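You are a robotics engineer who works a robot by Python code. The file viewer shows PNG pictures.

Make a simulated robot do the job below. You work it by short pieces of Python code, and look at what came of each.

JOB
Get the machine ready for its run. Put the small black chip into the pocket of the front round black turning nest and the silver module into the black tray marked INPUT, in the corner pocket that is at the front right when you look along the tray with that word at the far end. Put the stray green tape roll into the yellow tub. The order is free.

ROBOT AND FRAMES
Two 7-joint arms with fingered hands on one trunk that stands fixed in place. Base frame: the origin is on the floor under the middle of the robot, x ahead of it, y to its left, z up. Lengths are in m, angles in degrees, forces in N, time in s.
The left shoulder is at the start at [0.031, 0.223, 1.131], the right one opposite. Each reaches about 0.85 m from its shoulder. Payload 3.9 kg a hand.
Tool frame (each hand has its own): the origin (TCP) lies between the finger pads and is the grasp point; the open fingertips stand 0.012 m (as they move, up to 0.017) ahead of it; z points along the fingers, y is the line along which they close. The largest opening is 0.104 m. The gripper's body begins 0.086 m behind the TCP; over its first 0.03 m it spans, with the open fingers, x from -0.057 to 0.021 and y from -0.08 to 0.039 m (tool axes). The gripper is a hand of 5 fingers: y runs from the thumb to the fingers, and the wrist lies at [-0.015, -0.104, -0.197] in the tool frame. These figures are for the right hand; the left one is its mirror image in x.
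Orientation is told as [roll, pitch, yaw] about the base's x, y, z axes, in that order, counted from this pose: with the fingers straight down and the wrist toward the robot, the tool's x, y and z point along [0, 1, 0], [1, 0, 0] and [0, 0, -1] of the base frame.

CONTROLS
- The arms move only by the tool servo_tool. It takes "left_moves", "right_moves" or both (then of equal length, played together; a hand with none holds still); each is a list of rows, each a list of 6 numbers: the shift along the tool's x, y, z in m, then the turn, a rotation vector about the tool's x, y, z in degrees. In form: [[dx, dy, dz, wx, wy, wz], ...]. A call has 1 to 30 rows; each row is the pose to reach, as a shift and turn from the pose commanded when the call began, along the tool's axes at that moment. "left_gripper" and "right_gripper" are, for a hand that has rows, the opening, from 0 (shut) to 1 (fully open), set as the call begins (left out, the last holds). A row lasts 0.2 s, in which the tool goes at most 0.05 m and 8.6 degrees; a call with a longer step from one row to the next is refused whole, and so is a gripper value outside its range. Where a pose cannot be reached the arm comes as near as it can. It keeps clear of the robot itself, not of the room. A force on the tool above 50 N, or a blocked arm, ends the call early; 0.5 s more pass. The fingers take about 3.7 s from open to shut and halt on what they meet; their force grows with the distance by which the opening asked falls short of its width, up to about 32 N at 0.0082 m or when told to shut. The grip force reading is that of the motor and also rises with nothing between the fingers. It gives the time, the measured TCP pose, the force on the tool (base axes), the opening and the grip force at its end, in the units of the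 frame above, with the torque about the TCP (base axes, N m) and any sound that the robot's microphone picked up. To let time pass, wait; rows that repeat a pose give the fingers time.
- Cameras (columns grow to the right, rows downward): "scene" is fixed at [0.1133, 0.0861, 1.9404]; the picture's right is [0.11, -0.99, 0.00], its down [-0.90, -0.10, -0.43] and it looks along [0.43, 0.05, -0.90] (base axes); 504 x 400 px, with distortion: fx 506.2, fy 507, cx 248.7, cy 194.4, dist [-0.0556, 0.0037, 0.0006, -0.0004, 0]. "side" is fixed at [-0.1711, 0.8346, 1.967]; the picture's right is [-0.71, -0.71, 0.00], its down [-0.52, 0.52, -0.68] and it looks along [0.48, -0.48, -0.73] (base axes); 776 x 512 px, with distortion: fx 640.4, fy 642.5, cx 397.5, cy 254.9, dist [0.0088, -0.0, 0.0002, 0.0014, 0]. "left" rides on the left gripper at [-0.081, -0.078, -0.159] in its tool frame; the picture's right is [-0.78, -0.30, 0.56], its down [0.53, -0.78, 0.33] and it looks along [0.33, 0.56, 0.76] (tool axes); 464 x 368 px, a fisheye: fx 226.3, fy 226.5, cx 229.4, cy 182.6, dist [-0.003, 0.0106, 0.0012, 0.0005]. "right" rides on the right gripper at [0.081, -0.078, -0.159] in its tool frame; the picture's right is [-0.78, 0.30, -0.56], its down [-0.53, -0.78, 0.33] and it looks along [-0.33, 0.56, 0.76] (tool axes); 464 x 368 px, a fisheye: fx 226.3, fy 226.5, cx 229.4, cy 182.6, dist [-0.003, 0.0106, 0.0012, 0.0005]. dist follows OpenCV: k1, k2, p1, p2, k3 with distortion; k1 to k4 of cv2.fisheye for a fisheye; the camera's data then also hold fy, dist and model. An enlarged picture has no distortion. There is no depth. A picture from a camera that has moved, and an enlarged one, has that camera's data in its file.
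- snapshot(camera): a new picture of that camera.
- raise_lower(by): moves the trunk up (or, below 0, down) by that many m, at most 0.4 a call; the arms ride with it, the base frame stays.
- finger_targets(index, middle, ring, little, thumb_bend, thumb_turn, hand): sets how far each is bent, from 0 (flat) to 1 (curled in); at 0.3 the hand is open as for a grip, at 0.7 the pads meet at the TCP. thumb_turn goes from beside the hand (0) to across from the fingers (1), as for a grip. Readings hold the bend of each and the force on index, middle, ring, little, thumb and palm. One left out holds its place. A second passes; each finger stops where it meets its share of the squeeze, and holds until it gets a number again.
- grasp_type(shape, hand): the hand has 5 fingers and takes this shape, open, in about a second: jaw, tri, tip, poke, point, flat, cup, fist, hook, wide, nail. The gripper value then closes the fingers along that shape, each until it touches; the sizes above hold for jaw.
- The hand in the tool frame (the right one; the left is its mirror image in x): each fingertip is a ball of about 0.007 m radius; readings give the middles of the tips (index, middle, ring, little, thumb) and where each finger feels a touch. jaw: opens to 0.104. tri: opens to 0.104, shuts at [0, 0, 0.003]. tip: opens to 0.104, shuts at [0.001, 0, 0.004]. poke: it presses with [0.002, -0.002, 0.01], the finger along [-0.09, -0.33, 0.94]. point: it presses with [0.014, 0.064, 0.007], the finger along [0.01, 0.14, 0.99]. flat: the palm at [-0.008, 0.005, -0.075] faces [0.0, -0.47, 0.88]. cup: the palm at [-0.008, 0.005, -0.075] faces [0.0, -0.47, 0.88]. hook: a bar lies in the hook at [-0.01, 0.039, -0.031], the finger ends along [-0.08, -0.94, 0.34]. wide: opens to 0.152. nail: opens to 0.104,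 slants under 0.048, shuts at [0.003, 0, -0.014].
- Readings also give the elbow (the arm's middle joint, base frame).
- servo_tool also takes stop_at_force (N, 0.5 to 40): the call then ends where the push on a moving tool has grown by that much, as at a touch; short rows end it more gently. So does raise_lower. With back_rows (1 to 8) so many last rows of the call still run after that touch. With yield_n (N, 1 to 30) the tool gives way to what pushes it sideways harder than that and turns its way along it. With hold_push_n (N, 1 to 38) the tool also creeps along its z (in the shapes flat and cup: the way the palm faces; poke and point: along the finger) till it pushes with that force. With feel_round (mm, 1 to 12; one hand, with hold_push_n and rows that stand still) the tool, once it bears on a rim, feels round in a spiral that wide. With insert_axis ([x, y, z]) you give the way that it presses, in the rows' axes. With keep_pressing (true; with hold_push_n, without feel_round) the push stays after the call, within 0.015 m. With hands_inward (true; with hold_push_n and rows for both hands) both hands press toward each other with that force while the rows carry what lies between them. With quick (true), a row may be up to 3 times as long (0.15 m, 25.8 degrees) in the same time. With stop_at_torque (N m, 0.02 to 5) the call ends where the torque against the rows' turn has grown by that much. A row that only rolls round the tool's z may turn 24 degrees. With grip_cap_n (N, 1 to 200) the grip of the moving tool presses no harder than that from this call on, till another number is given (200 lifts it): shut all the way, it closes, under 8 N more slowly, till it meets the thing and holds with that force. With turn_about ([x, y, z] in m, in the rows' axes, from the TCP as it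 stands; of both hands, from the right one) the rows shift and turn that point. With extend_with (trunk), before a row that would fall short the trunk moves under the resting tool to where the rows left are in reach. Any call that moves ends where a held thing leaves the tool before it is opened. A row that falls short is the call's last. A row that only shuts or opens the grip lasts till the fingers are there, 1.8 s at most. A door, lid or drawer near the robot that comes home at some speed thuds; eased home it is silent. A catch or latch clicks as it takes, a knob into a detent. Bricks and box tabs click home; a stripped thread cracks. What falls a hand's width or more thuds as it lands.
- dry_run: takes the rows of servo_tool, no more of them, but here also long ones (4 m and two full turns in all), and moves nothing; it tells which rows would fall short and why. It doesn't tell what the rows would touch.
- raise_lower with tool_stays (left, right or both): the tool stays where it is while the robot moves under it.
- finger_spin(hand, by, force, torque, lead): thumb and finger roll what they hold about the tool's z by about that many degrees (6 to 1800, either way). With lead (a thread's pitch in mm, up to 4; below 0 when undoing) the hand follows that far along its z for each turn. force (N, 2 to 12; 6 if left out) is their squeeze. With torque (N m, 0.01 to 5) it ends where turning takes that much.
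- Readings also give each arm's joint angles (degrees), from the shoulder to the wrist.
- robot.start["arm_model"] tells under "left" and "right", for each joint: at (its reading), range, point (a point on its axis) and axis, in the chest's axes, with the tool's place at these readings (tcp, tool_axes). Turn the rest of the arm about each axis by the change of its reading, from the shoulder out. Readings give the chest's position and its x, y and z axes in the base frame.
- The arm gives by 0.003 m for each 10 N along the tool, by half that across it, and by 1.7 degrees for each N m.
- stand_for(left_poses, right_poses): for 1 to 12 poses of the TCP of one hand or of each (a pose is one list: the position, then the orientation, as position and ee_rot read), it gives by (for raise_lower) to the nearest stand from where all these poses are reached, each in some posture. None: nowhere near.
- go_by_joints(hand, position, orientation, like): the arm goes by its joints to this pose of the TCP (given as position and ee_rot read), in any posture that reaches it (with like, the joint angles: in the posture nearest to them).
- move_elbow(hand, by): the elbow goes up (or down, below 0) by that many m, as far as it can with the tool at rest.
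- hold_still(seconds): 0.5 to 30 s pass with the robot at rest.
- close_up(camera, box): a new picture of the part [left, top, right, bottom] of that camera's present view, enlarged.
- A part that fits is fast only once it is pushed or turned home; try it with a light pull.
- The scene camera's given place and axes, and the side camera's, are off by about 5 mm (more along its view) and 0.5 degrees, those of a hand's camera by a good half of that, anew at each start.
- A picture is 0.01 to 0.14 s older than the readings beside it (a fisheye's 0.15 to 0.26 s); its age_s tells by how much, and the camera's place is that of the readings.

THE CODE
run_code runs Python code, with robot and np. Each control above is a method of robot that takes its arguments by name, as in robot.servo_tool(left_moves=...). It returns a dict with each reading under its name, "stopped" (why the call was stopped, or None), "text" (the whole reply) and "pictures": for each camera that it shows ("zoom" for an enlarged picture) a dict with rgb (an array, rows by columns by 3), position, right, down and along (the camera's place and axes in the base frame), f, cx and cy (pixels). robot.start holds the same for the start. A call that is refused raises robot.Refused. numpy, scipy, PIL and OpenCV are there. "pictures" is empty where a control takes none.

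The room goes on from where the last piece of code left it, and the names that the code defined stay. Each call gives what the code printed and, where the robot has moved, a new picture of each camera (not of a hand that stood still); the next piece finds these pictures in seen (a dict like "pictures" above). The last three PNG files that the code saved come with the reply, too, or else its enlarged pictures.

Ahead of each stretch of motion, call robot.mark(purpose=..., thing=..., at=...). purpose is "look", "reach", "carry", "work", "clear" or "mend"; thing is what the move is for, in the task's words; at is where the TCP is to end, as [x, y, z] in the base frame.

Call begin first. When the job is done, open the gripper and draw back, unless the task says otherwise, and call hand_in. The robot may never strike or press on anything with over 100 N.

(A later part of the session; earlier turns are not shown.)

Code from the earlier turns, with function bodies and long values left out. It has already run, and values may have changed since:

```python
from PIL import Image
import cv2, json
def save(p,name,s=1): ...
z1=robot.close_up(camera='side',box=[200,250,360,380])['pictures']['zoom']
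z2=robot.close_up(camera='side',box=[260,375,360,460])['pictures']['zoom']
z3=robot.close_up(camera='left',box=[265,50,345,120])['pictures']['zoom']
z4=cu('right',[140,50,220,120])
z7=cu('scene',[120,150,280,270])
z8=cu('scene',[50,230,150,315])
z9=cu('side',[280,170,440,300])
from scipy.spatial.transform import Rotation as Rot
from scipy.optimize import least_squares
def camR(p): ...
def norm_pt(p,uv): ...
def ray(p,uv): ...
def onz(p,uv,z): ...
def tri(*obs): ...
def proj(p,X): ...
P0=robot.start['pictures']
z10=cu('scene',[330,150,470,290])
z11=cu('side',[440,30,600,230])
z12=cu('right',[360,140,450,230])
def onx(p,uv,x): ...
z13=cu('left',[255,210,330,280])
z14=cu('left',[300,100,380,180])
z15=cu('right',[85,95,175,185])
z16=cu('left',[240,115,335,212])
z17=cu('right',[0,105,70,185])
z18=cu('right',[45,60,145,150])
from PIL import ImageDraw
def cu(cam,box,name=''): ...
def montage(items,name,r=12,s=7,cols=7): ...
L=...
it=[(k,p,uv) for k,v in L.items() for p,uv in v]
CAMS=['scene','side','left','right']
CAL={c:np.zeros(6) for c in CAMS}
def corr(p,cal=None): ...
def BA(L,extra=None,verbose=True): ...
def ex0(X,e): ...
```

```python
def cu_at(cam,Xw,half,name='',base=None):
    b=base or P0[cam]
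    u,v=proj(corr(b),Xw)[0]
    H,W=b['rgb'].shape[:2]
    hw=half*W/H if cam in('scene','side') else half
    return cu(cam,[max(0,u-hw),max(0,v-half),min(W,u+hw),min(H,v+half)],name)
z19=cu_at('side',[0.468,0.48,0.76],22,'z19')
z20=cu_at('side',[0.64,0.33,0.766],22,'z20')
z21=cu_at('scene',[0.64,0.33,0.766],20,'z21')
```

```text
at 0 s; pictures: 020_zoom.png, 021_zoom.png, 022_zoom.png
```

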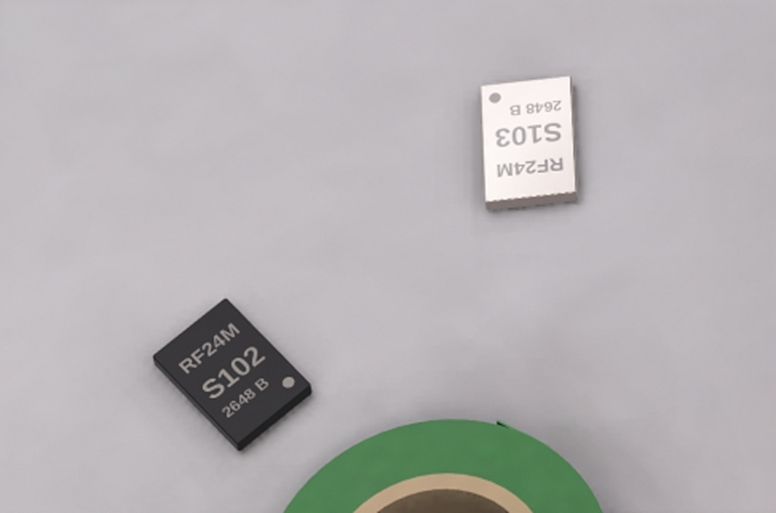

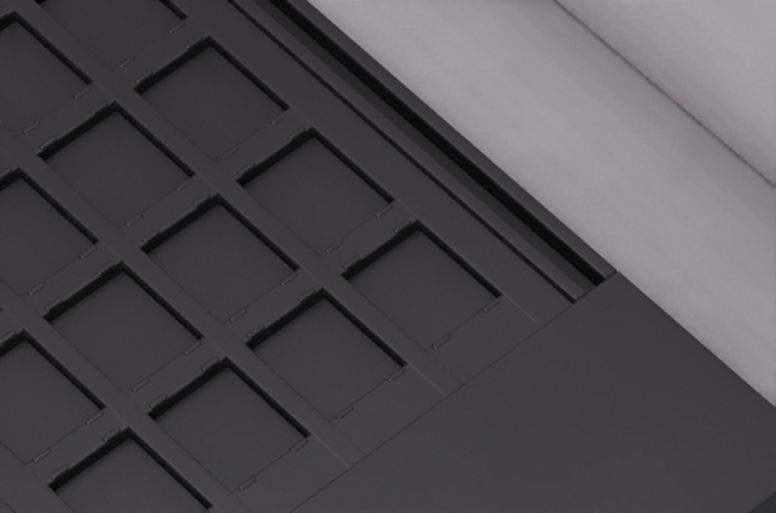

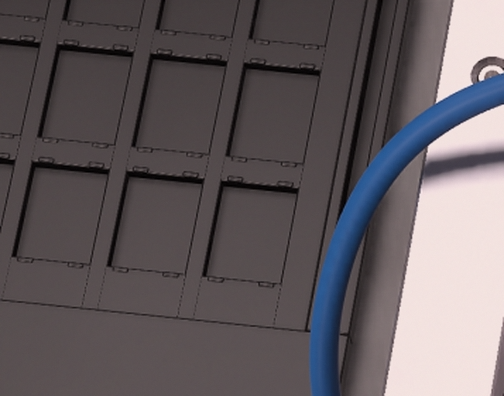

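```python
N=tri((corr(z3),(220,303)),(corr(z4),(201,276)));print(N)
z22=cu_at('left',N[0],16,'z22')
z23=cu_at('right',N[0],16,'z23')
z24=cu_at('side',N[0],24,'z24')
save(z22,'a.png',2);save(z23,'b.png',2);save(z24,'c.png',1)
```

```text
(array([0.68  , 0.1809, 0.9833]), [0.001, 0.001])
at 0 s; pictures: a.png, b.png, c.png
```

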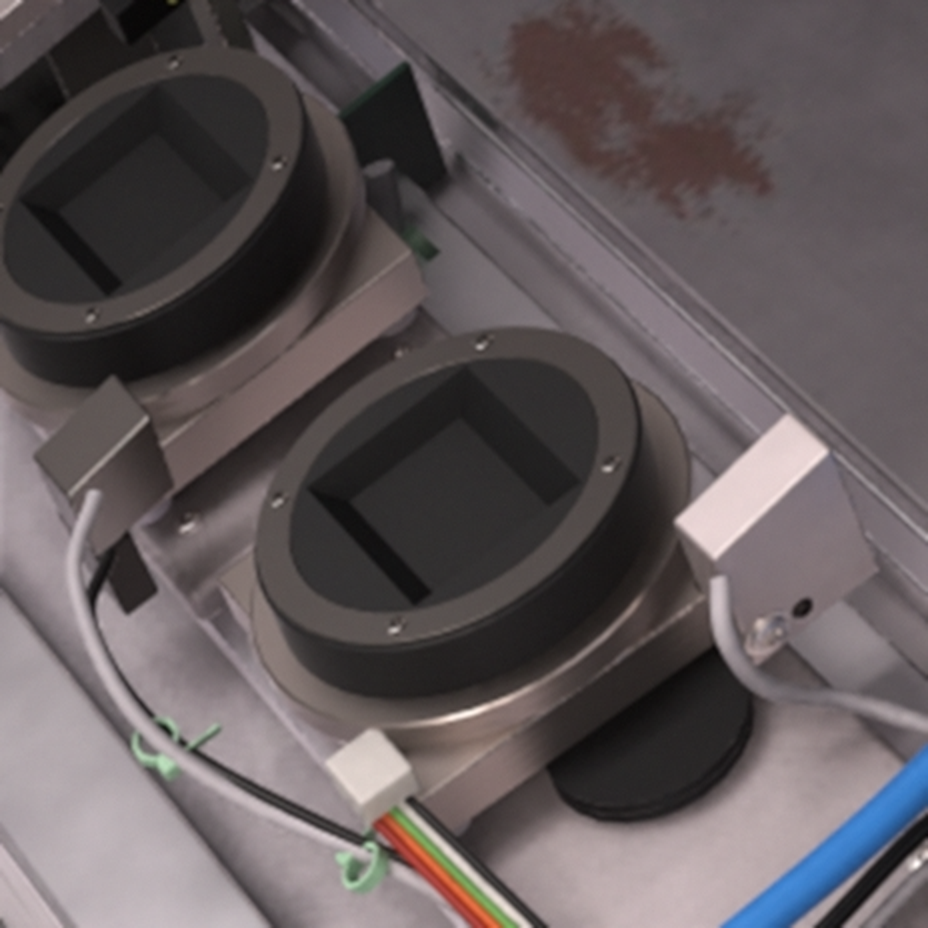

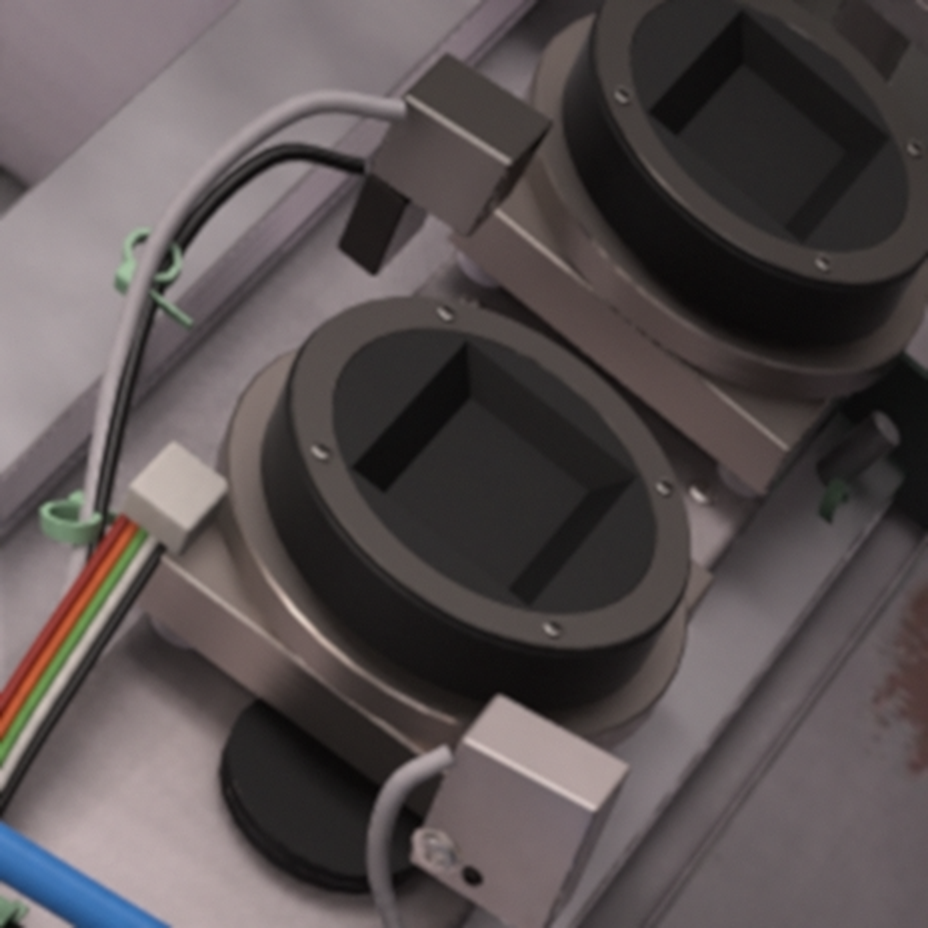

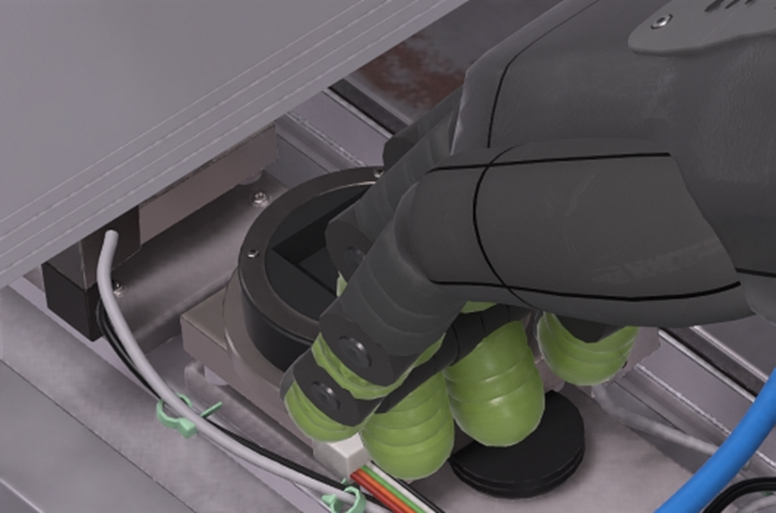

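```python
h=lambda u,v:((u-0.5)/2-0.25,(v-0.5)/2-0.25)
L['nFL']=[(z22,h(397,627)),(z23,h(320,451))]
L['nFR']=[(z22,h(610,464)),(z23,h(554,628))]
L['nBL']=[(z22,h(280,498)),(z23,h(447,313)),(z24,(252.5,253.5))]
L['nBR']=[(z22,h(484,342)),(z23,h(665,487)),(z24,(378.5,174))]
def ex0(X,e):
    return [(X['trayFL'][2]-X[k][2])/0.0003 for k in('trayFR','trayBL','trayBR')]+[(X['s1'][2]-X['s2'][2])/0.0003]+[(X['s3'][2]-X[k][2])/0.0005 for k in('s4','s5','s6','s7','s8')]+[(X['nFL'][2]-X[k][2])/0.0002 for k in('nFR','nBL','nBR')]
X=BA(L,ex0)
zn=X['nFL'][2]
T=lambda *o: tri(*[(corr(p),uv) for p,uv in o])
Z=lambda p,uv,z: onz(corr(p),uv,z)
print('rim BL',T((z22,h(310,492)),(z23,h(467,342))))
print('rim BR',T((z22,h(467,366)),(z23,h(637,478))))
print('rim FL',T((z22,h(416,605)),(z23,h(353,468))))
print('rim FR',T((z22,h(581,483)),(z23,h(528,604))))
print('floor BL',T((z22,h(349,500)),(z23,h(470,396))))
print('floor BR',T((z22,h(461,413)),(z23,h(590,491))))
print('sensor',T((z22,h(675,523)),(z23,h(500,694))),T((z22,h(788,414)),(z23,h(627,768))),T((z22,h(828,452)),(z23,h(594,812))),T((z22,h(714,560)),(z23,h(462,740))))
print('conn',T((z22,h(375,728)),(z23,h(175,441))))
def rect(pts):
    pts=np.array(pts);c=pts.mean(0)
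    a=(pts[1]-pts[0]+pts[2]-pts[3])/2;b=(pts[3]-pts[0]+pts[2]-pts[1])/2
    print(' c',c,'a',round(np.linalg.norm(a),4),round(np.degrees(np.arctan2(a[1],a[0])),1),'b',round(np.linalg.norm(b),4),round(np.degrees(np.arctan2(b[1],b[0])),1));return c
zc=X['chipdot'][2];zt=X['trayFL'][2]
print('chip');rect([Z(z19,uv,zc) for uv in[(152,355),(226,297),(312,387),(238,444)]])
print('module');rect([Z(z19,uv,zc) for uv in[(481,84),(570,75),(576,192),(486,201)]])
print('pocket');rect([Z(z20,uv,zt) for uv in[(340,273),(416,219),(502,296),(425,351)]])
rect([Z(z21,uv,zt) for uv in[(219,180),(298,188),(282,284),(202,276)]])
print('tape top', [Z(z2,uv,zc+0.016) for uv in[(275,358),(461,340),(372,266),(362,436)]])
print(T((z2,(367.5,350)),(z8,(177,234)),(z13,(120.5,292))))
print(proj(corr(z19),[Z(z19,(238,444),zc)-[0,0,0.003],Z(z19,(486,201),zc)-[0,0,0.003]]))
print(proj(corr(z2),[Z(z2,(362,436),zc+0.016)-[0,0,0.019]]))
```

```text
scene [-0.7162  0.9182  1.2731] [ 0.3812 -0.2504  0.1883] sd [2.7 2.1 4. ] [0.13 0.17 0.15]
side [ 1.0097 -0.9921 -1.3295] [ 0.2332  0.0248 -0.0631] sd [2.9 2.9 5.6] [0.13 0.15 0.13]
left [0.0505 1.1506 2.578 ] [-0.1109 -0.0781  0.0868] sd [1.6 1.6 2.4] [0.13 0.13 0.13]
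right [ 1.3318 -0.5625 -0.0191] [-0.2686  0.0662 -0.1316] sd [1.7 1.6 2.7] [0.12 0.14 0.13]
rms 0.36713783885551876
moddot [0.4777 0.4457 0.7633] [3.2 2.6 5.5]
chipdot [0.4587 0.5099 0.7631] [3.2 2.9 5.5]
bscrew [0.3682 0.3963 0.7607] [2.7 2.4 5.5]
trayFL [0.5401 0.4328 0.7676] [3.5 2.6 5.6]
trayFR [0.5399 0.2986 0.7675] [3.5 2.3 5.6]
trayBL [0.8531 0.4328 0.7676] [5.5 2.9 5.6]
trayBR [0.8532 0.298  0.7676] [5.5 2.7 5.6]
s1 [0.5321 0.1981 0.9354] [3.2 2.1 4.4]
s2 [0.5321 0.1481 0.9355] [3.2 2.1 4.4]
h1 [0.6218 0.2465 0.9403] [3.7 2.1 4.4]
h2 [0.6586 0.2421 0.9399] [4.  2.2 4.4]
s3 [0.6009 0.086  0.9547] [3.6 2.3 4.4]
s4 [0.5109 0.0859 0.9547] [3.1 2.2 4.4]
s5 [0.4552 0.125  0.9547] [2.8 2.1 4.4]
s6 [0.6879 0.0858 0.9549] [4.2 2.4 4.4]
s7 [0.7774 0.0852 0.9547] [4.8 2.5 4.4]
s8 [0.8099 0.0855 0.9547] [5.1 2.6 4.4]
led [0.8236 0.1561 0.9753] [5.4 2.4 4.5]
1top [ 0.4671 -0.1186  1.3448] [2.7 2.8 2.6]
1bl [ 0.4671 -0.0995  1.2765] [2.7 2.8 2.8]
nFL [0.6674 0.1983 0.9803] [3.9 2.1 4.2]
nFR [0.6682 0.1623 0.9803] [4.  2.2 4.2]
nBL [0.7042 0.1983 0.9803] [4.2 2.2 4.2]
nBR [0.7044 0.1626 0.9803] [4.2 2.2 4.2]
rim BL (array([0.7026, 0.1942, 0.9795]), [0.0004, 0.0004])
rim BR (array([0.7033, 0.1663, 0.9794]), [0.0, 0.0])
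rim FL (array([0.6692, 0.1941, 0.9797]), [0.0001, 0.0001])
rim FR (array([0.6687, 0.1668, 0.9802]), [0.0001, 0.0001])
floor BL (array([0.6996, 0.1901, 0.9753]), [0.0, 0.0])
floor BR (array([0.6996, 0.1704, 0.9754]), [0.0001, 0.0001])
sensor (array([0.6501, 0.1622, 0.9819]), [0.0003, 0.0003]) (array([0.6499, 0.1437, 0.9862]), [0.0001, 0.0001]) (array([0.64  , 0.1437, 0.9859]), [0.0001, 0.0001]) (array([0.6394, 0.1623, 0.9821]), [0.0, 0.0])
conn (array([0.6492, 0.2106, 0.9844]), [0.0004, 0.0004])
chip
 c [0.4675 0.5157 0.7631] a 0.0167 -91.0 b 0.0252 179.5
module
 c [0.4667 0.4468 0.7631] a 0.0165 -128.3 b 0.0249 142.5
pocket
 c [0.63   0.3292 0.7676] a 0.0199 -90.5 b 0.0276 179.4
 c [0.6302 0.3283 0.7676] a 0.0208 -90.0 b 0.0274 -179.1
tape top [array([0.4214, 0.5436, 0.7791]), array([0.3827, 0.4955, 0.7791]), array([0.4249, 0.4991, 0.7791]), array([0.3793, 0.5408, 0.7791])]
(array([0.4019, 0.5197, 0.7784]), [0.0003, 0.0001, 0.0003])
[[240.0285 452.3036]
 [487.5824 209.4852]]
[[367.9149 462.8387]]
at 0 s; pictures: none, as the robot has not moved
```

```python
poses=dict(chip=[0.4675,0.5157,0.76,0,0,-90],mod=[0.4667,0.4468,0.76,0,0,-127.7],mod2=[0.4667,0.4468,0.76,0,0,52.3],pocket=[0.63,0.329,0.765,0,0,-90],nest=[0.686,0.18,0.975,0,0,-90],nest0=[0.686,0.18,0.975,0,0,0],tape=[0.402,0.52,0.77,0,0,-45],tub=[0.475,-0.145,0.98,0,0,-45])
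for k,v in poses.items():
    r=robot.stand_for(left_poses=[v]); print(k,r['text'])
r=robot.stand_for(left_poses=[poses[k] for k in('chip','mod','pocket','nest','tape','tub')]);print(r)
for nm,a,b in[('far left',(157,207),(257,387)),('far right',(275,217),(319,346))]:
    print(nm,T((z10,a),(z11,b)))
```

```text
chip by: -0.2
mod by: -0.2
mod2 by: 0.0
pocket by: -0.2
nest by: None
nest0 by: -0.1
tape by: -0.1
tub by: 0.0
{'stopped': None, 'text': 'by: None', 'by': None, 'pictures': {}}
far left (array([ 0.5278, -0.1023,  0.9941]), [0.0004, 0.0004])
far right (array([ 0.5264, -0.1864,  0.9961]), [0.0016, 0.0016])
at 0 s; pictures: scene, side
```

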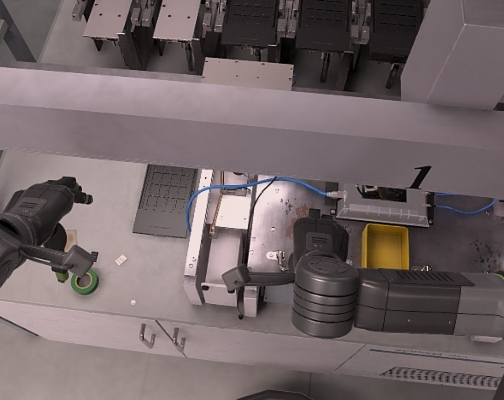

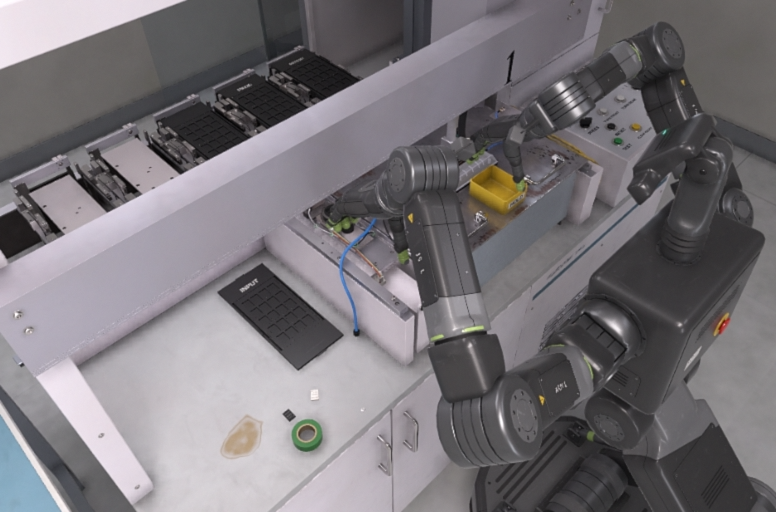

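```python
R0=np.array([[0,1,0],[1,0,0],[0,0,-1.]]).T
def Rrpy(r): return Rot.from_euler('xyz',r,degrees=True).as_matrix()@R0
def rpyR(R): return Rot.from_matrix(R@R0.T).as_euler('xyz',degrees=True)
AM=robot.start['arm_model']
def fk(hand,q,chest):
    m=AM[hand];R=np.eye(3);t=np.zeros(3);pts=[];axs=[]
    for i in range(7):
        a=np.array(m['axis'][i]);a=a/np.linalg.norm(a);p=np.array(m['point'][i])
        pts.append(R@p+t);axs.append(R@a)
        Ri=Rot.from_rotvec(a*np.radians(q[i]-m['at'][i])).as_matrix()
        t=t+R@(p-Ri@p);R=R@Ri
    cp,cR=chest
    return cR@(R@m['tcp']+t)+cp, cR@R@np.array(m['tool_axes']).T, np.array(pts)@cR.T+cp, np.array(axs)@cR.T
def chest_of(r): return np.array(r['chest position']),np.array(r['chest axes']).T
S=robot.start
print(fk('left',S['left_joint angles'],chest_of(S)))
poses['chip0']=[0.4675,0.5157,0.755,0,0,0]
for ks in [('chip0',),('chip0','mod','pocket','nest0','tape','tub'),('chip0','nest0','tape','tub')]:
    print(ks,robot.stand_for(left_poses=[poses[k] for k in ks])['text'])
def rel(p0,Ra,p,Rb): return list(Ra.T@(np.array(p)-p0))+list(np.degrees(Rot.from_matrix(Ra.T@Rb).as_rotvec()))
p0=np.array(S['left_position']);Ra=Rrpy(S['left_ee_rot'])
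r=robot.dry_run(left_moves=[rel(p0,Ra,[0.36,0.5,1.05],Rrpy([0,0,-30])),rel(p0,Ra,[0.402,0.52,0.77],Rrpy([0,0,-45]))]);print(r)
# beam
cs=corr(P0['side']);cc=corr(P0['scene'])
for uv in[(68/1.8,680/1.8),(555/1.8,372/1.8),(0,553/1.8),(590/1.8,218/1.8)]: print('side',onx(cs,uv,0.467))
for uv in[(0,149),(250,174),(500,199),(0,103),(250,127),(500,153)]: print('scene',onx(cc,uv,0.467))
for uv in[(0,66),(250,88)]: print('scene top far',onz(cc,uv,1.39),onz(cc,uv,1.40))
for uv in [(257,387),(319,346),(353,442),(411,399)]: print('tub',Z(z11,uv,0.995))
```

```text
(array([0.3424, 0.3668, 1.269 ]), array([[-0.0005,  1.    , -0.0002],
       [ 1.    ,  0.0005, -0.0002],
       [-0.0002, -0.0002, -0.9999]]), array([[0.0303, 0.1535, 1.131 ],
       [0.0303, 0.223 , 1.1309],
       [0.0202, 0.3081, 1.1792],
       [0.0115, 0.5012, 1.3041],
       [0.0847, 0.4737, 1.3644],
       [0.238 , 0.3819, 1.4662],
       [0.271 , 0.3819, 1.4224]]), array([[-0.0002, -1.    , -0.    ],
       [ 0.9787, -0.0002,  0.2054],
       [ 0.1029, -0.8652, -0.4908],
       [ 0.6643,  0.427 , -0.6135],
       [-0.7449,  0.4467, -0.4956],
       [-0.3573, -0.8944, -0.2692],
       [-0.6017, -0.0002,  0.7987]]))
('chip0',) by: 0.0
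('chip0', 'mod', 'pocket', 'nest0', 'tape', 'tub') by: None
('chip0', 'nest0', 'tape', 'tub') by: 0.0
{'stopped': None, 'text': 'every row is in reach\nleft fingertips at the last pose, as now bent (base frame): [[0.438, 0.475, 0.77], [0.451, 0.486, 0.769], [0.464, 0.498, 0.773], [0.472, 0.51, 0.792], [0.36, 0.562, 0.771]]', 'every row is in reach': '', 'left fingertips at the last pose, as now bent (base frame)': [[0.438, 0.475, 0.77], [0.451, 0.486, 0.769], [0.464, 0.498, 0.773], [0.472, 0.51, 0.792], [0.36, 0.562, 0.771]], 'pictures': {}}
side [0.467  0.8425 1.2678]
side [0.467  0.3978 1.2745]
side [0.467  0.831  1.4003]
side [0.467  0.3429 1.4106]
scene [0.467 0.518 1.275]
scene [0.467  0.1283 1.2713]
scene [ 0.467  -0.2435  1.2701]
scene [0.467  0.4586 1.4027]
scene [0.467  0.1279 1.3979]
scene [ 0.467  -0.1896  1.3933]
scene top far [0.537  0.4889 1.39  ] [0.5293 0.4816 1.4   ]
scene top far [0.5341 0.1354 1.39  ] [0.5264 0.1345 1.4   ]
tub [ 0.5276 -0.1015  0.995 ]
tub [ 0.5254 -0.1875  0.995 ]
tub [ 0.4193 -0.1047  0.995 ]
tub [ 0.4186 -0.1874  0.995 ]
at 0 s; pictures: scene, side
```

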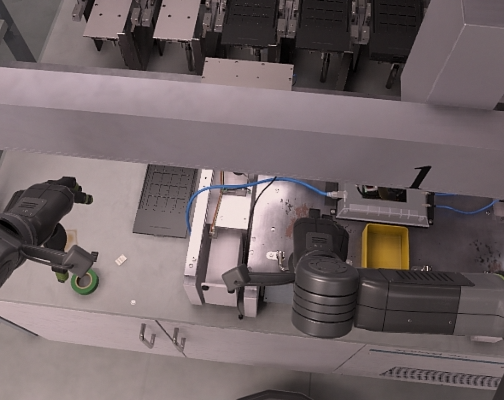

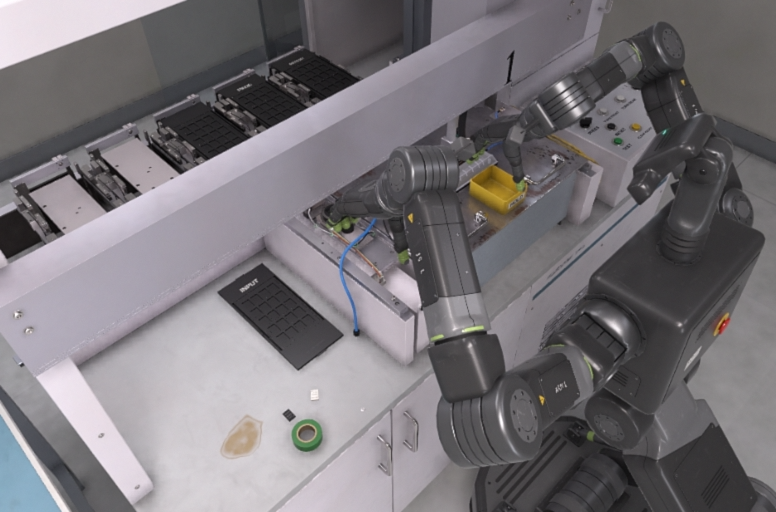

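```python
from scipy.interpolate import BSpline
ST={'r':robot.start}
def pose(hand,r=None):
    r=r or ST['r']; return np.array(r[hand+'_position'],float),np.array(r[hand+'_ee_rot'],float)
def show(r,hand='left'):
    ST['r']=r
    print('stopped:',r['stopped'],'t',r.get('clock'))
    for k in('position','ee_rot','force','width','grasp_force','finger forces','fingertips','joint angles','elbow'):
        print(' ',k,r.get(hand+'_'+k))
    print('  chest',r.get('chest position'),r.get('chest axes',[0])[0],r.get('trunk travel left (down, up)'))
    for k in r:
        if k not in robot.start and k!='pictures': print('  +',k,r[k])
def path(ctrl,vmax=0.042,wmax=7.5,n=None,nmin=3):
    C=np.array(ctrl,float);k=min(3,len(C)-1)
    t=np.r_[[0]*k,np.linspace(0,1,len(C)-k+1),[1]*k];sp=BSpline(t,C,k)
    u=np.linspace(0,1,600);Q=sp(u)
    d=np.maximum(np.linalg.norm(np.diff(Q[:,:3],axis=0),axis=1)/vmax,np.linalg.norm(np.diff(Q[:,3:],axis=0),axis=1)/wmax)+1e-9
    s=np.r_[0,np.cumsum(d)]
    def prof(n):
        m=min(3,n/2.0);i=np.arange(n)+0.5
        return np.sin(np.pi/2*np.minimum(1,np.minimum(i,n-i)/m))
    if n is None:
        n=nmin
        while prof(n).sum()<s[-1]: n+=1
    v=prof(n);return sp(np.interp(np.cumsum(v)/v.sum()*s[-1],s,u))
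def rows(hand,Q):
    p,e=pose(hand);Ra=Rrpy(e)
    return [[float(x) for x in rel(p,Ra,q[:3],Rrpy(q[3:]))] for q in Q]
def here(hand='left'): return list(np.r_[pose(hand)])
robot.mark(purpose='reach',thing='green tape roll',at=[0.402,0.52,0.772])
r=robot.grasp_type(shape='nail',hand='left');show(r);print(r['left_bend'])
a=cu('side',[310,150,450,280])
```

```text
stopped: None t 0.9
  position [0.344, 0.3688, 1.2667]
  ee_rot [-0.2, 0.0, 0.0]
  force [0.0, -0.6, 0.4]
  width 0.1031
  grasp_force 0.1
  finger forces [0.0, 0.1, 0.0, 0.0, 0.2, 0.0]
  fingertips [[-0.0004, 0.0583, 0.0031], [0.0087, -0.0035, -0.0422], [0.0253, -0.0081, -0.05], [0.0374, -0.009, -0.0552], [0.0003, -0.0592, 0.0026]]
  joint angles [16.1, 120.1, 31.6, 102.7, 117.0, -87.0, 26.6]
  elbow [0.0132, 0.4999, 1.3046]
  chest [-0.0097, 0.002, 1.1333] [0.9973, -0.0001, -0.074] [-0.249, 0.142]
[0.31, 0.9, 0.92, 0.92, 0.3, 0.97]
at 1 s; pictures: scene, side, 042_zoom.png
```

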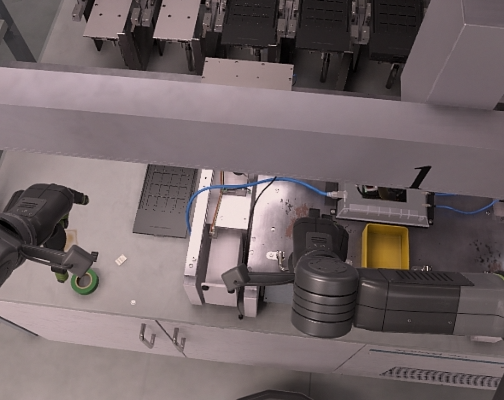

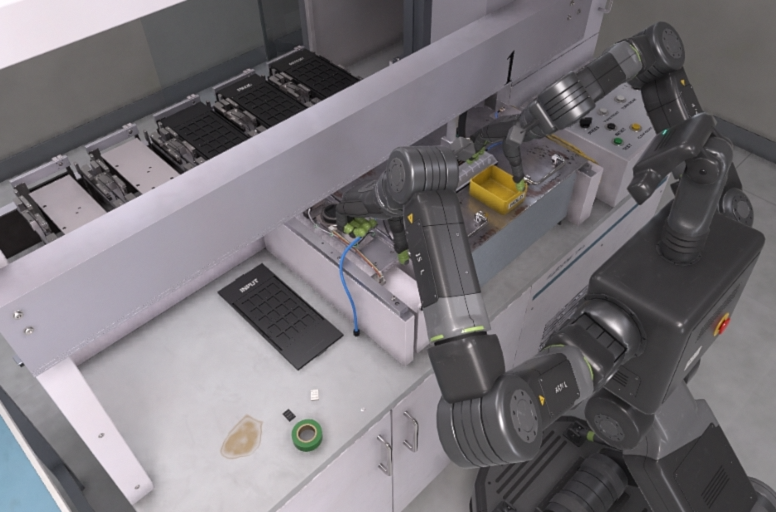

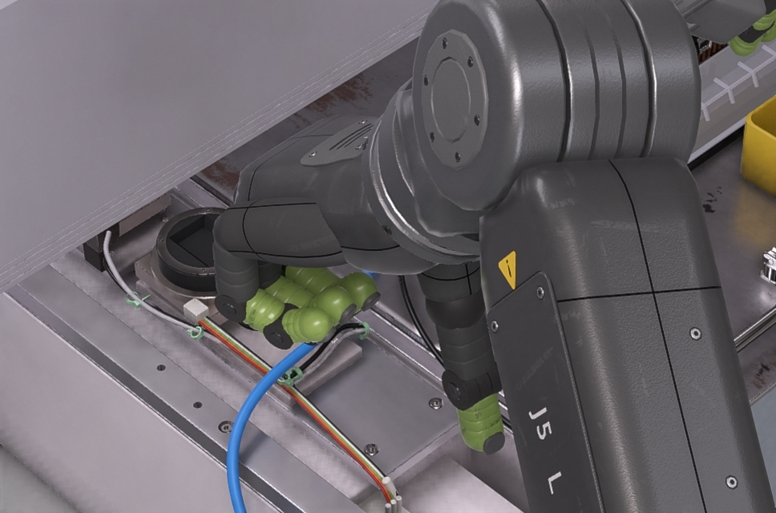

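```python
z25=cu_at('side',[0.686,0.18,0.98],22,'z25')
QL=path([here('left'),[0.35,0.44,1.15,0,0,-5],[0.402,0.52,0.98,0,0,-25],[0.402,0.52,0.85,0,0,-30]])
QR=path([here('right'),[0.33,-0.15,1.20,0,0,10],[0.26,-0.40,1.18,0,0,30]],n=len(QL))
print(len(QL),np.linalg.norm(np.diff(QR[:,:3],axis=0),axis=1).max())
print(robot.dry_run(left_moves=rows('left',QL),right_moves=rows('right',QR))['text'])
```

```text
13 0.04153980657553396
right hand would fall short: row 12, 13 (row 12: joint 7 at its end (1 is at the shoulder); short by 0.006 m and 0.0 degrees; another posture of the arm reaches the last pose; with extend_with the robot looks for a place from which the rows are in reach)
left fingertips at the last pose, as now bent (base frame): [[0.451, 0.49, 0.85], [0.403, 0.53, 0.895], [0.407, 0.546, 0.903], [0.412, 0.557, 0.909], [0.351, 0.55, 0.851]]
right fingertips at the last pose, as now bent (base frame): [[0.306, -0.366, 1.177], [0.316, -0.38, 1.176], [0.324, -0.395, 1.18], [0.33, -0.409, 1.199], [0.208, -0.43, 1.178]]
at 1 s; pictures: scene, side, 044_zoom.png
```

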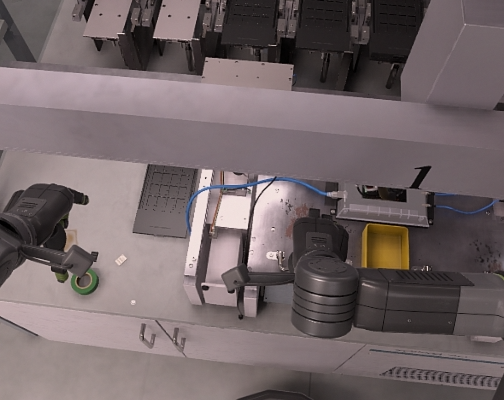

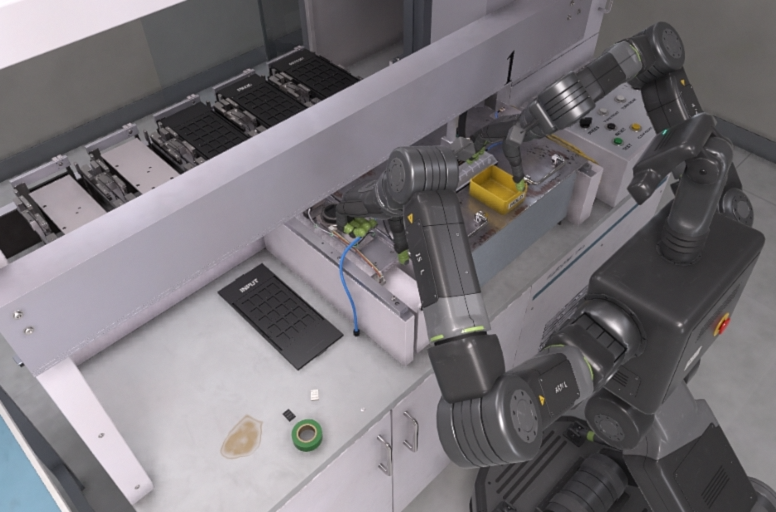

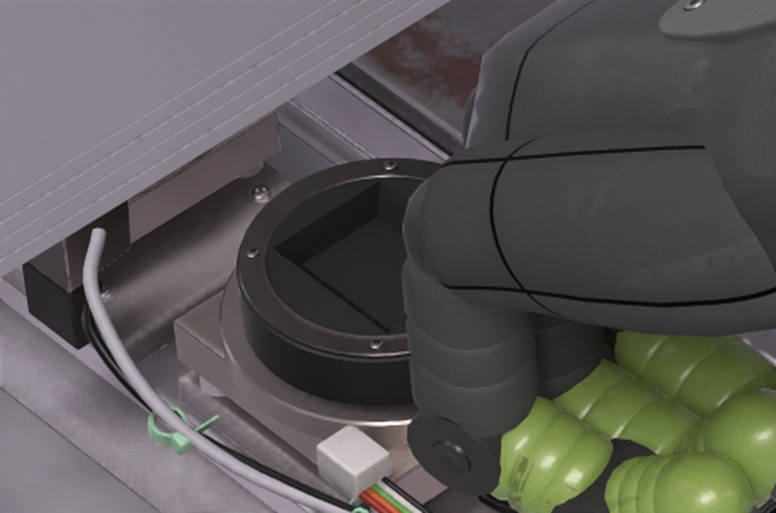

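```python
for yw in(0,10):
    QR=path([here('right'),[0.34,-0.15,1.20,0,0,yw/2],[0.27,-0.40,1.18,0,0,yw]],n=len(QL))
    print(robot.dry_run(left_moves=rows('left',QL),right_moves=rows('right',QR))['text'].split('\n')[0])
WL=[[0.37,0.46,1.1,0,0,-15],[0.402,0.52,0.85,0,0,-30],[0.402,0.52,0.77,0,0,-30],[0.39,0.45,1.05,0,0,-25],[0.42,0.15,1.06,0,0,-15],[0.47,-0.145,1.04,0,0,-5],[0.47,-0.145,0.975,0,0,-5]]
WR=[[0.34,-0.15,1.20,0,0,0]]+[[0.27,-0.40,1.18,0,0,0]]*6
print(robot.dry_run(left_moves=rows('left',np.array(WL)),right_moves=rows('right',np.array(WR)))['text'].split('\n')[0])
def ik(hand,P,chest,sw,q0):
    Rt=Rrpy(P[3:]);rg=np.array(AM[hand]['range'])
    def f(q):
        p,R,pts,ax=fk(hand,q,chest)
        s,e,w=pts[1],pts[3],pts[5];n=(w-s)/np.linalg.norm(w-s)
        up=np.array([0,0,1.])-n*n[2];up/=np.linalg.norm(up);out=np.cross(up,n)*(1 if hand=='left' else -1)
        a=np.degrees(np.arctan2((e-s)@up,(e-s)@out))
        return np.r_[(p-P[:3])*1000,np.degrees(Rot.from_matrix(Rt.T@R).as_rotvec())*3,(a-sw)*0.3]
    s=least_squares(f,np.clip(q0,rg[:,0]+.1,rg[:,1]-.1),bounds=(rg[:,0],rg[:,1]))
    return s.x,np.linalg.norm(s.fun[:6]),fk(hand,s.x,chest)[2]
ch=chest_of(ST['r'])
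for sw in(45,0,-45):
    q=np.array(ST['r']['left_joint angles'])
    for w in WL:
        q,e,pts=ik('left',np.array(w),ch,sw,q);print(sw,w,np.round(q),round(e,1),pts[3])
```

```text
every row is in reach
every row is in reach
every row is in reach
45 [0.37, 0.46, 1.1, 0, 0, -15] [ 18. 141. -29. 108. 161. -40. -39.] 0.0 [-0.0115  0.4352  1.3779]
45 [0.402, 0.52, 0.85, 0, 0, -30] [-15. 111. -21.  91. 164. -30. -77.] 0.0 [0.0834 0.5314 1.2301]
45 [0.402, 0.52, 0.77, 0, 0, -30] [-41. 104.   0.  85. 164. -26. -83.] 0.1 [0.0996 0.5413 1.1715]
45 [0.39, 0.45, 1.05, 0, 0, -25] [ 11. 135. -26. 106. 163. -38. -52.] 0.0 [0.0231 0.461  1.357 ]
45 [0.42, 0.15, 1.06, 0, 0, -15] [-17. 145.  34. 126.  97. -39.  62.] 0.0 [0.1446 0.4035 1.3801]
45 [0.47, -0.145, 1.04, 0, 0, -5] [-66. 147.  81. 118.  63. -48.  92.] 137.2 [0.2999 0.3849 1.2246]
45 [0.47, -0.145, 0.975, 0, 0, -5] [-66. 147.  73. 120.  56. -43.  97.] 144.7 [0.3006 0.3855 1.2217]
0 [0.37, 0.46, 1.1, 0, 0, -15] [-66.  86. 104. 108.  99. -85.   1.] 0.3 [0.0229 0.5512 1.1333]
0 [0.402, 0.52, 0.85, 0, 0, -30] [-30.  81.  28.  91. 107. -53. -43.] 0.0 [0.0208 0.548  1.0861]
0 [0.402, 0.52, 0.77, 0, 0, -30] [-10.  75.   1.  85. 104. -48. -49.] 0.0 [0.0294 0.5394 1.0437]
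0 [0.39, 0.45, 1.05, 0, 0, -25] [-66.  86.  93. 106. 103. -76. -11.] 0.2 [0.0255 0.5512 1.1304]
0 [0.42, 0.15, 1.06, 0, 0, -15] [-66. 127.  94. 126.  80. -80.  60.] 0.0 [0.2282 0.4744 1.2039]
0 [0.47, -0.145, 1.04, 0, 0, -5] [-66. 147.  81. 118.  63. -48.  92.] 137.2 [0.2999 0.3849 1.2246]
0 [0.47, -0.145, 0.975, 0, 0, -5] [-66. 147.  73. 120.  57. -43.  97.] 144.7 [0.3006 0.3855 1.2218]
-45 [0.37, 0.46, 1.1, 0, 0, -15] [  29.   75.   23.  108.   87. -103.    2.] 0.0 [0.0806 0.5409 1.0663]
-45 [0.402, 0.52, 0.85, 0, 0, -30] [  6.  53.  27.  91.  75. -86. -42.] 0.0 [0.0524 0.4891 0.94  ]
-45 [0.402, 0.52, 0.77, 0, 0, -30] [  4.  47.  24.  85.  72. -79. -50.] 0.0 [0.0456 0.4669 0.9117]
-45 [0.39, 0.45, 1.05, 0, 0, -25] [  26.   68.   21.  106.   86. -100.  -10.] 0.0 [0.0893 0.5304 1.0322]
-45 [0.42, 0.15, 1.06, 0, 0, -15] [  72.   35.  -34.  126.   62. -115.   48.] 0.2 [0.29   0.4029 1.0422]
-45 [0.47, -0.145, 1.04, 0, 0, -5] [  78.  -16.  -52.   85.   24. -115.   59.] 0.2 [0.3324 0.1194 1.0556]
-45 [0.47, -0.145, 0.975, 0, 0, -5] [  70.  -13.  -56.   87.   20. -111.   60.] 0.0 [0.3212 0.131  1.0101]
at 1 s; pictures: scene, side
```

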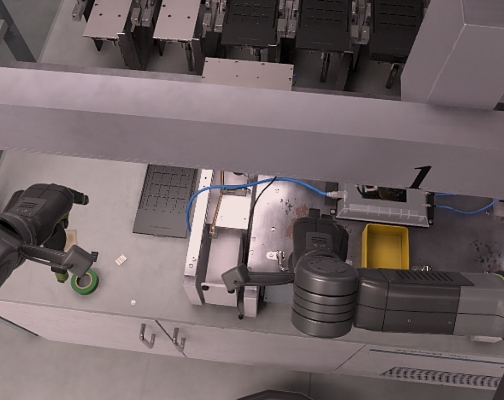

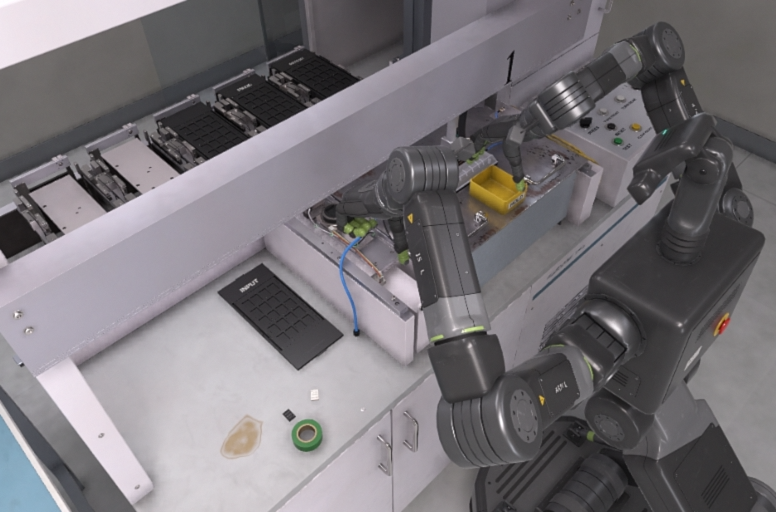

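```python
robot.mark(purpose='reach',thing='green tape roll',at=[0.402,0.52,0.772])
r=robot.servo_tool(left_moves=rows('left',QL),right_moves=rows('right',QR),left_gripper=0.78)
show(r);show(r,'right')
```

```text
stopped: None t 4.8
  position [0.4012, 0.5214, 0.856]
  ee_rot [0.0, 0.0, -29.9]
  force [0.2, -0.1, 0.3]
  width 0.0822
  grasp_force 0.1
  finger forces [0.1, 0.0, 0.0, 0.1, 0.0, 0.0]
  fingertips [[-0.0004, 0.047, 0.003], [0.0095, -0.0041, -0.0473], [0.0256, -0.0071, -0.0548], [0.0353, -0.0081, -0.0621], [0.0001, -0.0475, 0.0038]]
  joint angles [6.5, 52.0, 28.3, 91.2, 74.4, -88.2, -42.0]
  elbow [0.0568, 0.4869, 0.9383]
  chest [-0.0084, -0.0007, 1.1342] [0.9973, 0.0, -0.0739] [-0.249, 0.142]
  + left joints allow a turn about the tool's z of [140.0, -110.0]
  + right joints allow a turn about the tool's z of [20.0, -10.0]
stopped: None t 4.8
  position [0.2686, -0.399, 1.1795]
  ee_rot [0.3, 0.2, 10.0]
  force [0.2, -0.3, 0.6]
  width 0.1038
  grasp_force 0.1
  finger forces [0.1, 0.0, 0.1, 0.0, 0.1, 0.1]
  fingertips [[0.0052, 0.0587, 0.0034], [-0.0113, 0.0587, 0.004], [-0.0279, 0.0588, 0.0002], [-0.0433, 0.0568, -0.0185], [0.0003, -0.0584, 0.0018]]
  joint angles [127.6, 93.4, -63.9, 119.6, -72.2, 106.8, -157.7]
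  elbow [0.0248, -0.5515, 1.1375]
  chest [-0.0084, -0.0007, 1.1342] [0.9973, 0.0, -0.0739] [-0.249, 0.142]
  + left joints allow a turn about the tool's z of [140.0, -110.0]
  + right joints allow a turn about the tool's z of [20.0, -10.0]
at 5 s; pictures: scene, right, left, side
```

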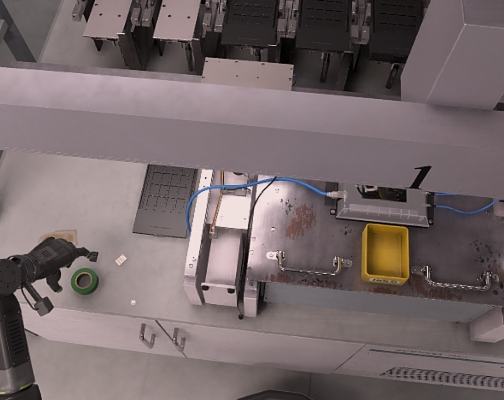

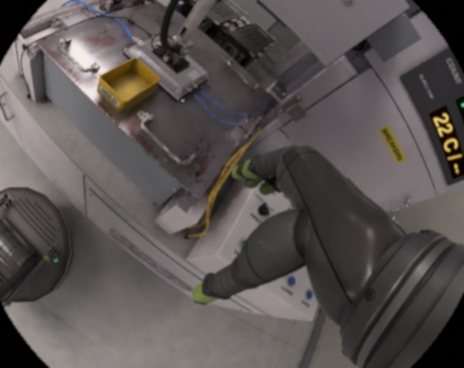

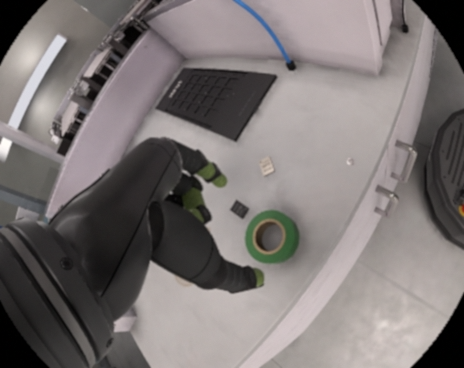

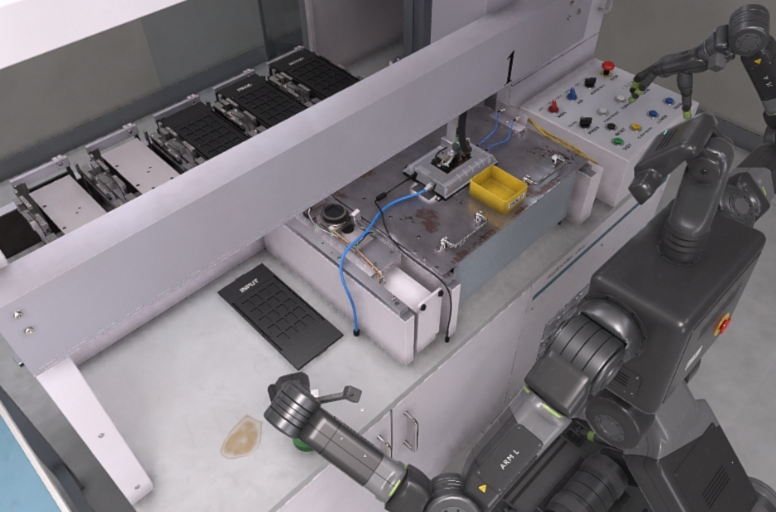

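```python
def snap(cam):
    p=robot.snapshot(camera=cam)['pictures'][cam];p['cam']=cam;p['name']=cam;return p
PL=snap('left');PR=snap('right')
def grab(keys,cam,base,half,tag):
    out=[]
    for k in keys:
        p=cu_at(cam,X[k],half,tag+k,base);uv=proj(corr(p),X[k])[0];out.append((k,p,tuple(uv)))
    return out
G1=grab(['moddot','chipdot','bscrew','trayFL','trayFR','trayBL','trayBR'],'left',PL,35,'A')+grab(['s4','s5'],'right',PR,20,'Ar')+grab(['nFL','nFR','nBL','nBR','s4','s5','s3'],'side',P0['side'],40,'As')
y1=cu_at('left',[0.42,0.51,0.77],50,'y1',PL)
y2=cu_at('scene',[0.473,-0.145,0.98],40,'y2')
y3=cu_at('side',[0.473,-0.145,0.98],35,'y3')
y4=cu_at('right',[0.473,-0.145,0.98],40,'y4',PR)
def hcat(ps,name,H=520):
    ims=[Image.fromarray(p['rgb'] if isinstance(p,dict) else p) for p in ps]
    if H: ims=[i.resize((int(i.width*H/i.height),H),Image.LANCZOS) for i in ims]
    M=Image.new('RGB',(sum(i.width for i in ims),max(i.height for i in ims)));x=0
    for i in ims: M.paste(i,(x,0));x+=i.width
    M.save(name)
montage(G1,'a.png',r=24,s=5,cols=6)
hcat([y1,y4],'b.png',None);hcat([y2,y3],'c.png',None)
```

```text
at 5 s; pictures: a.png, b.png, c.png
```

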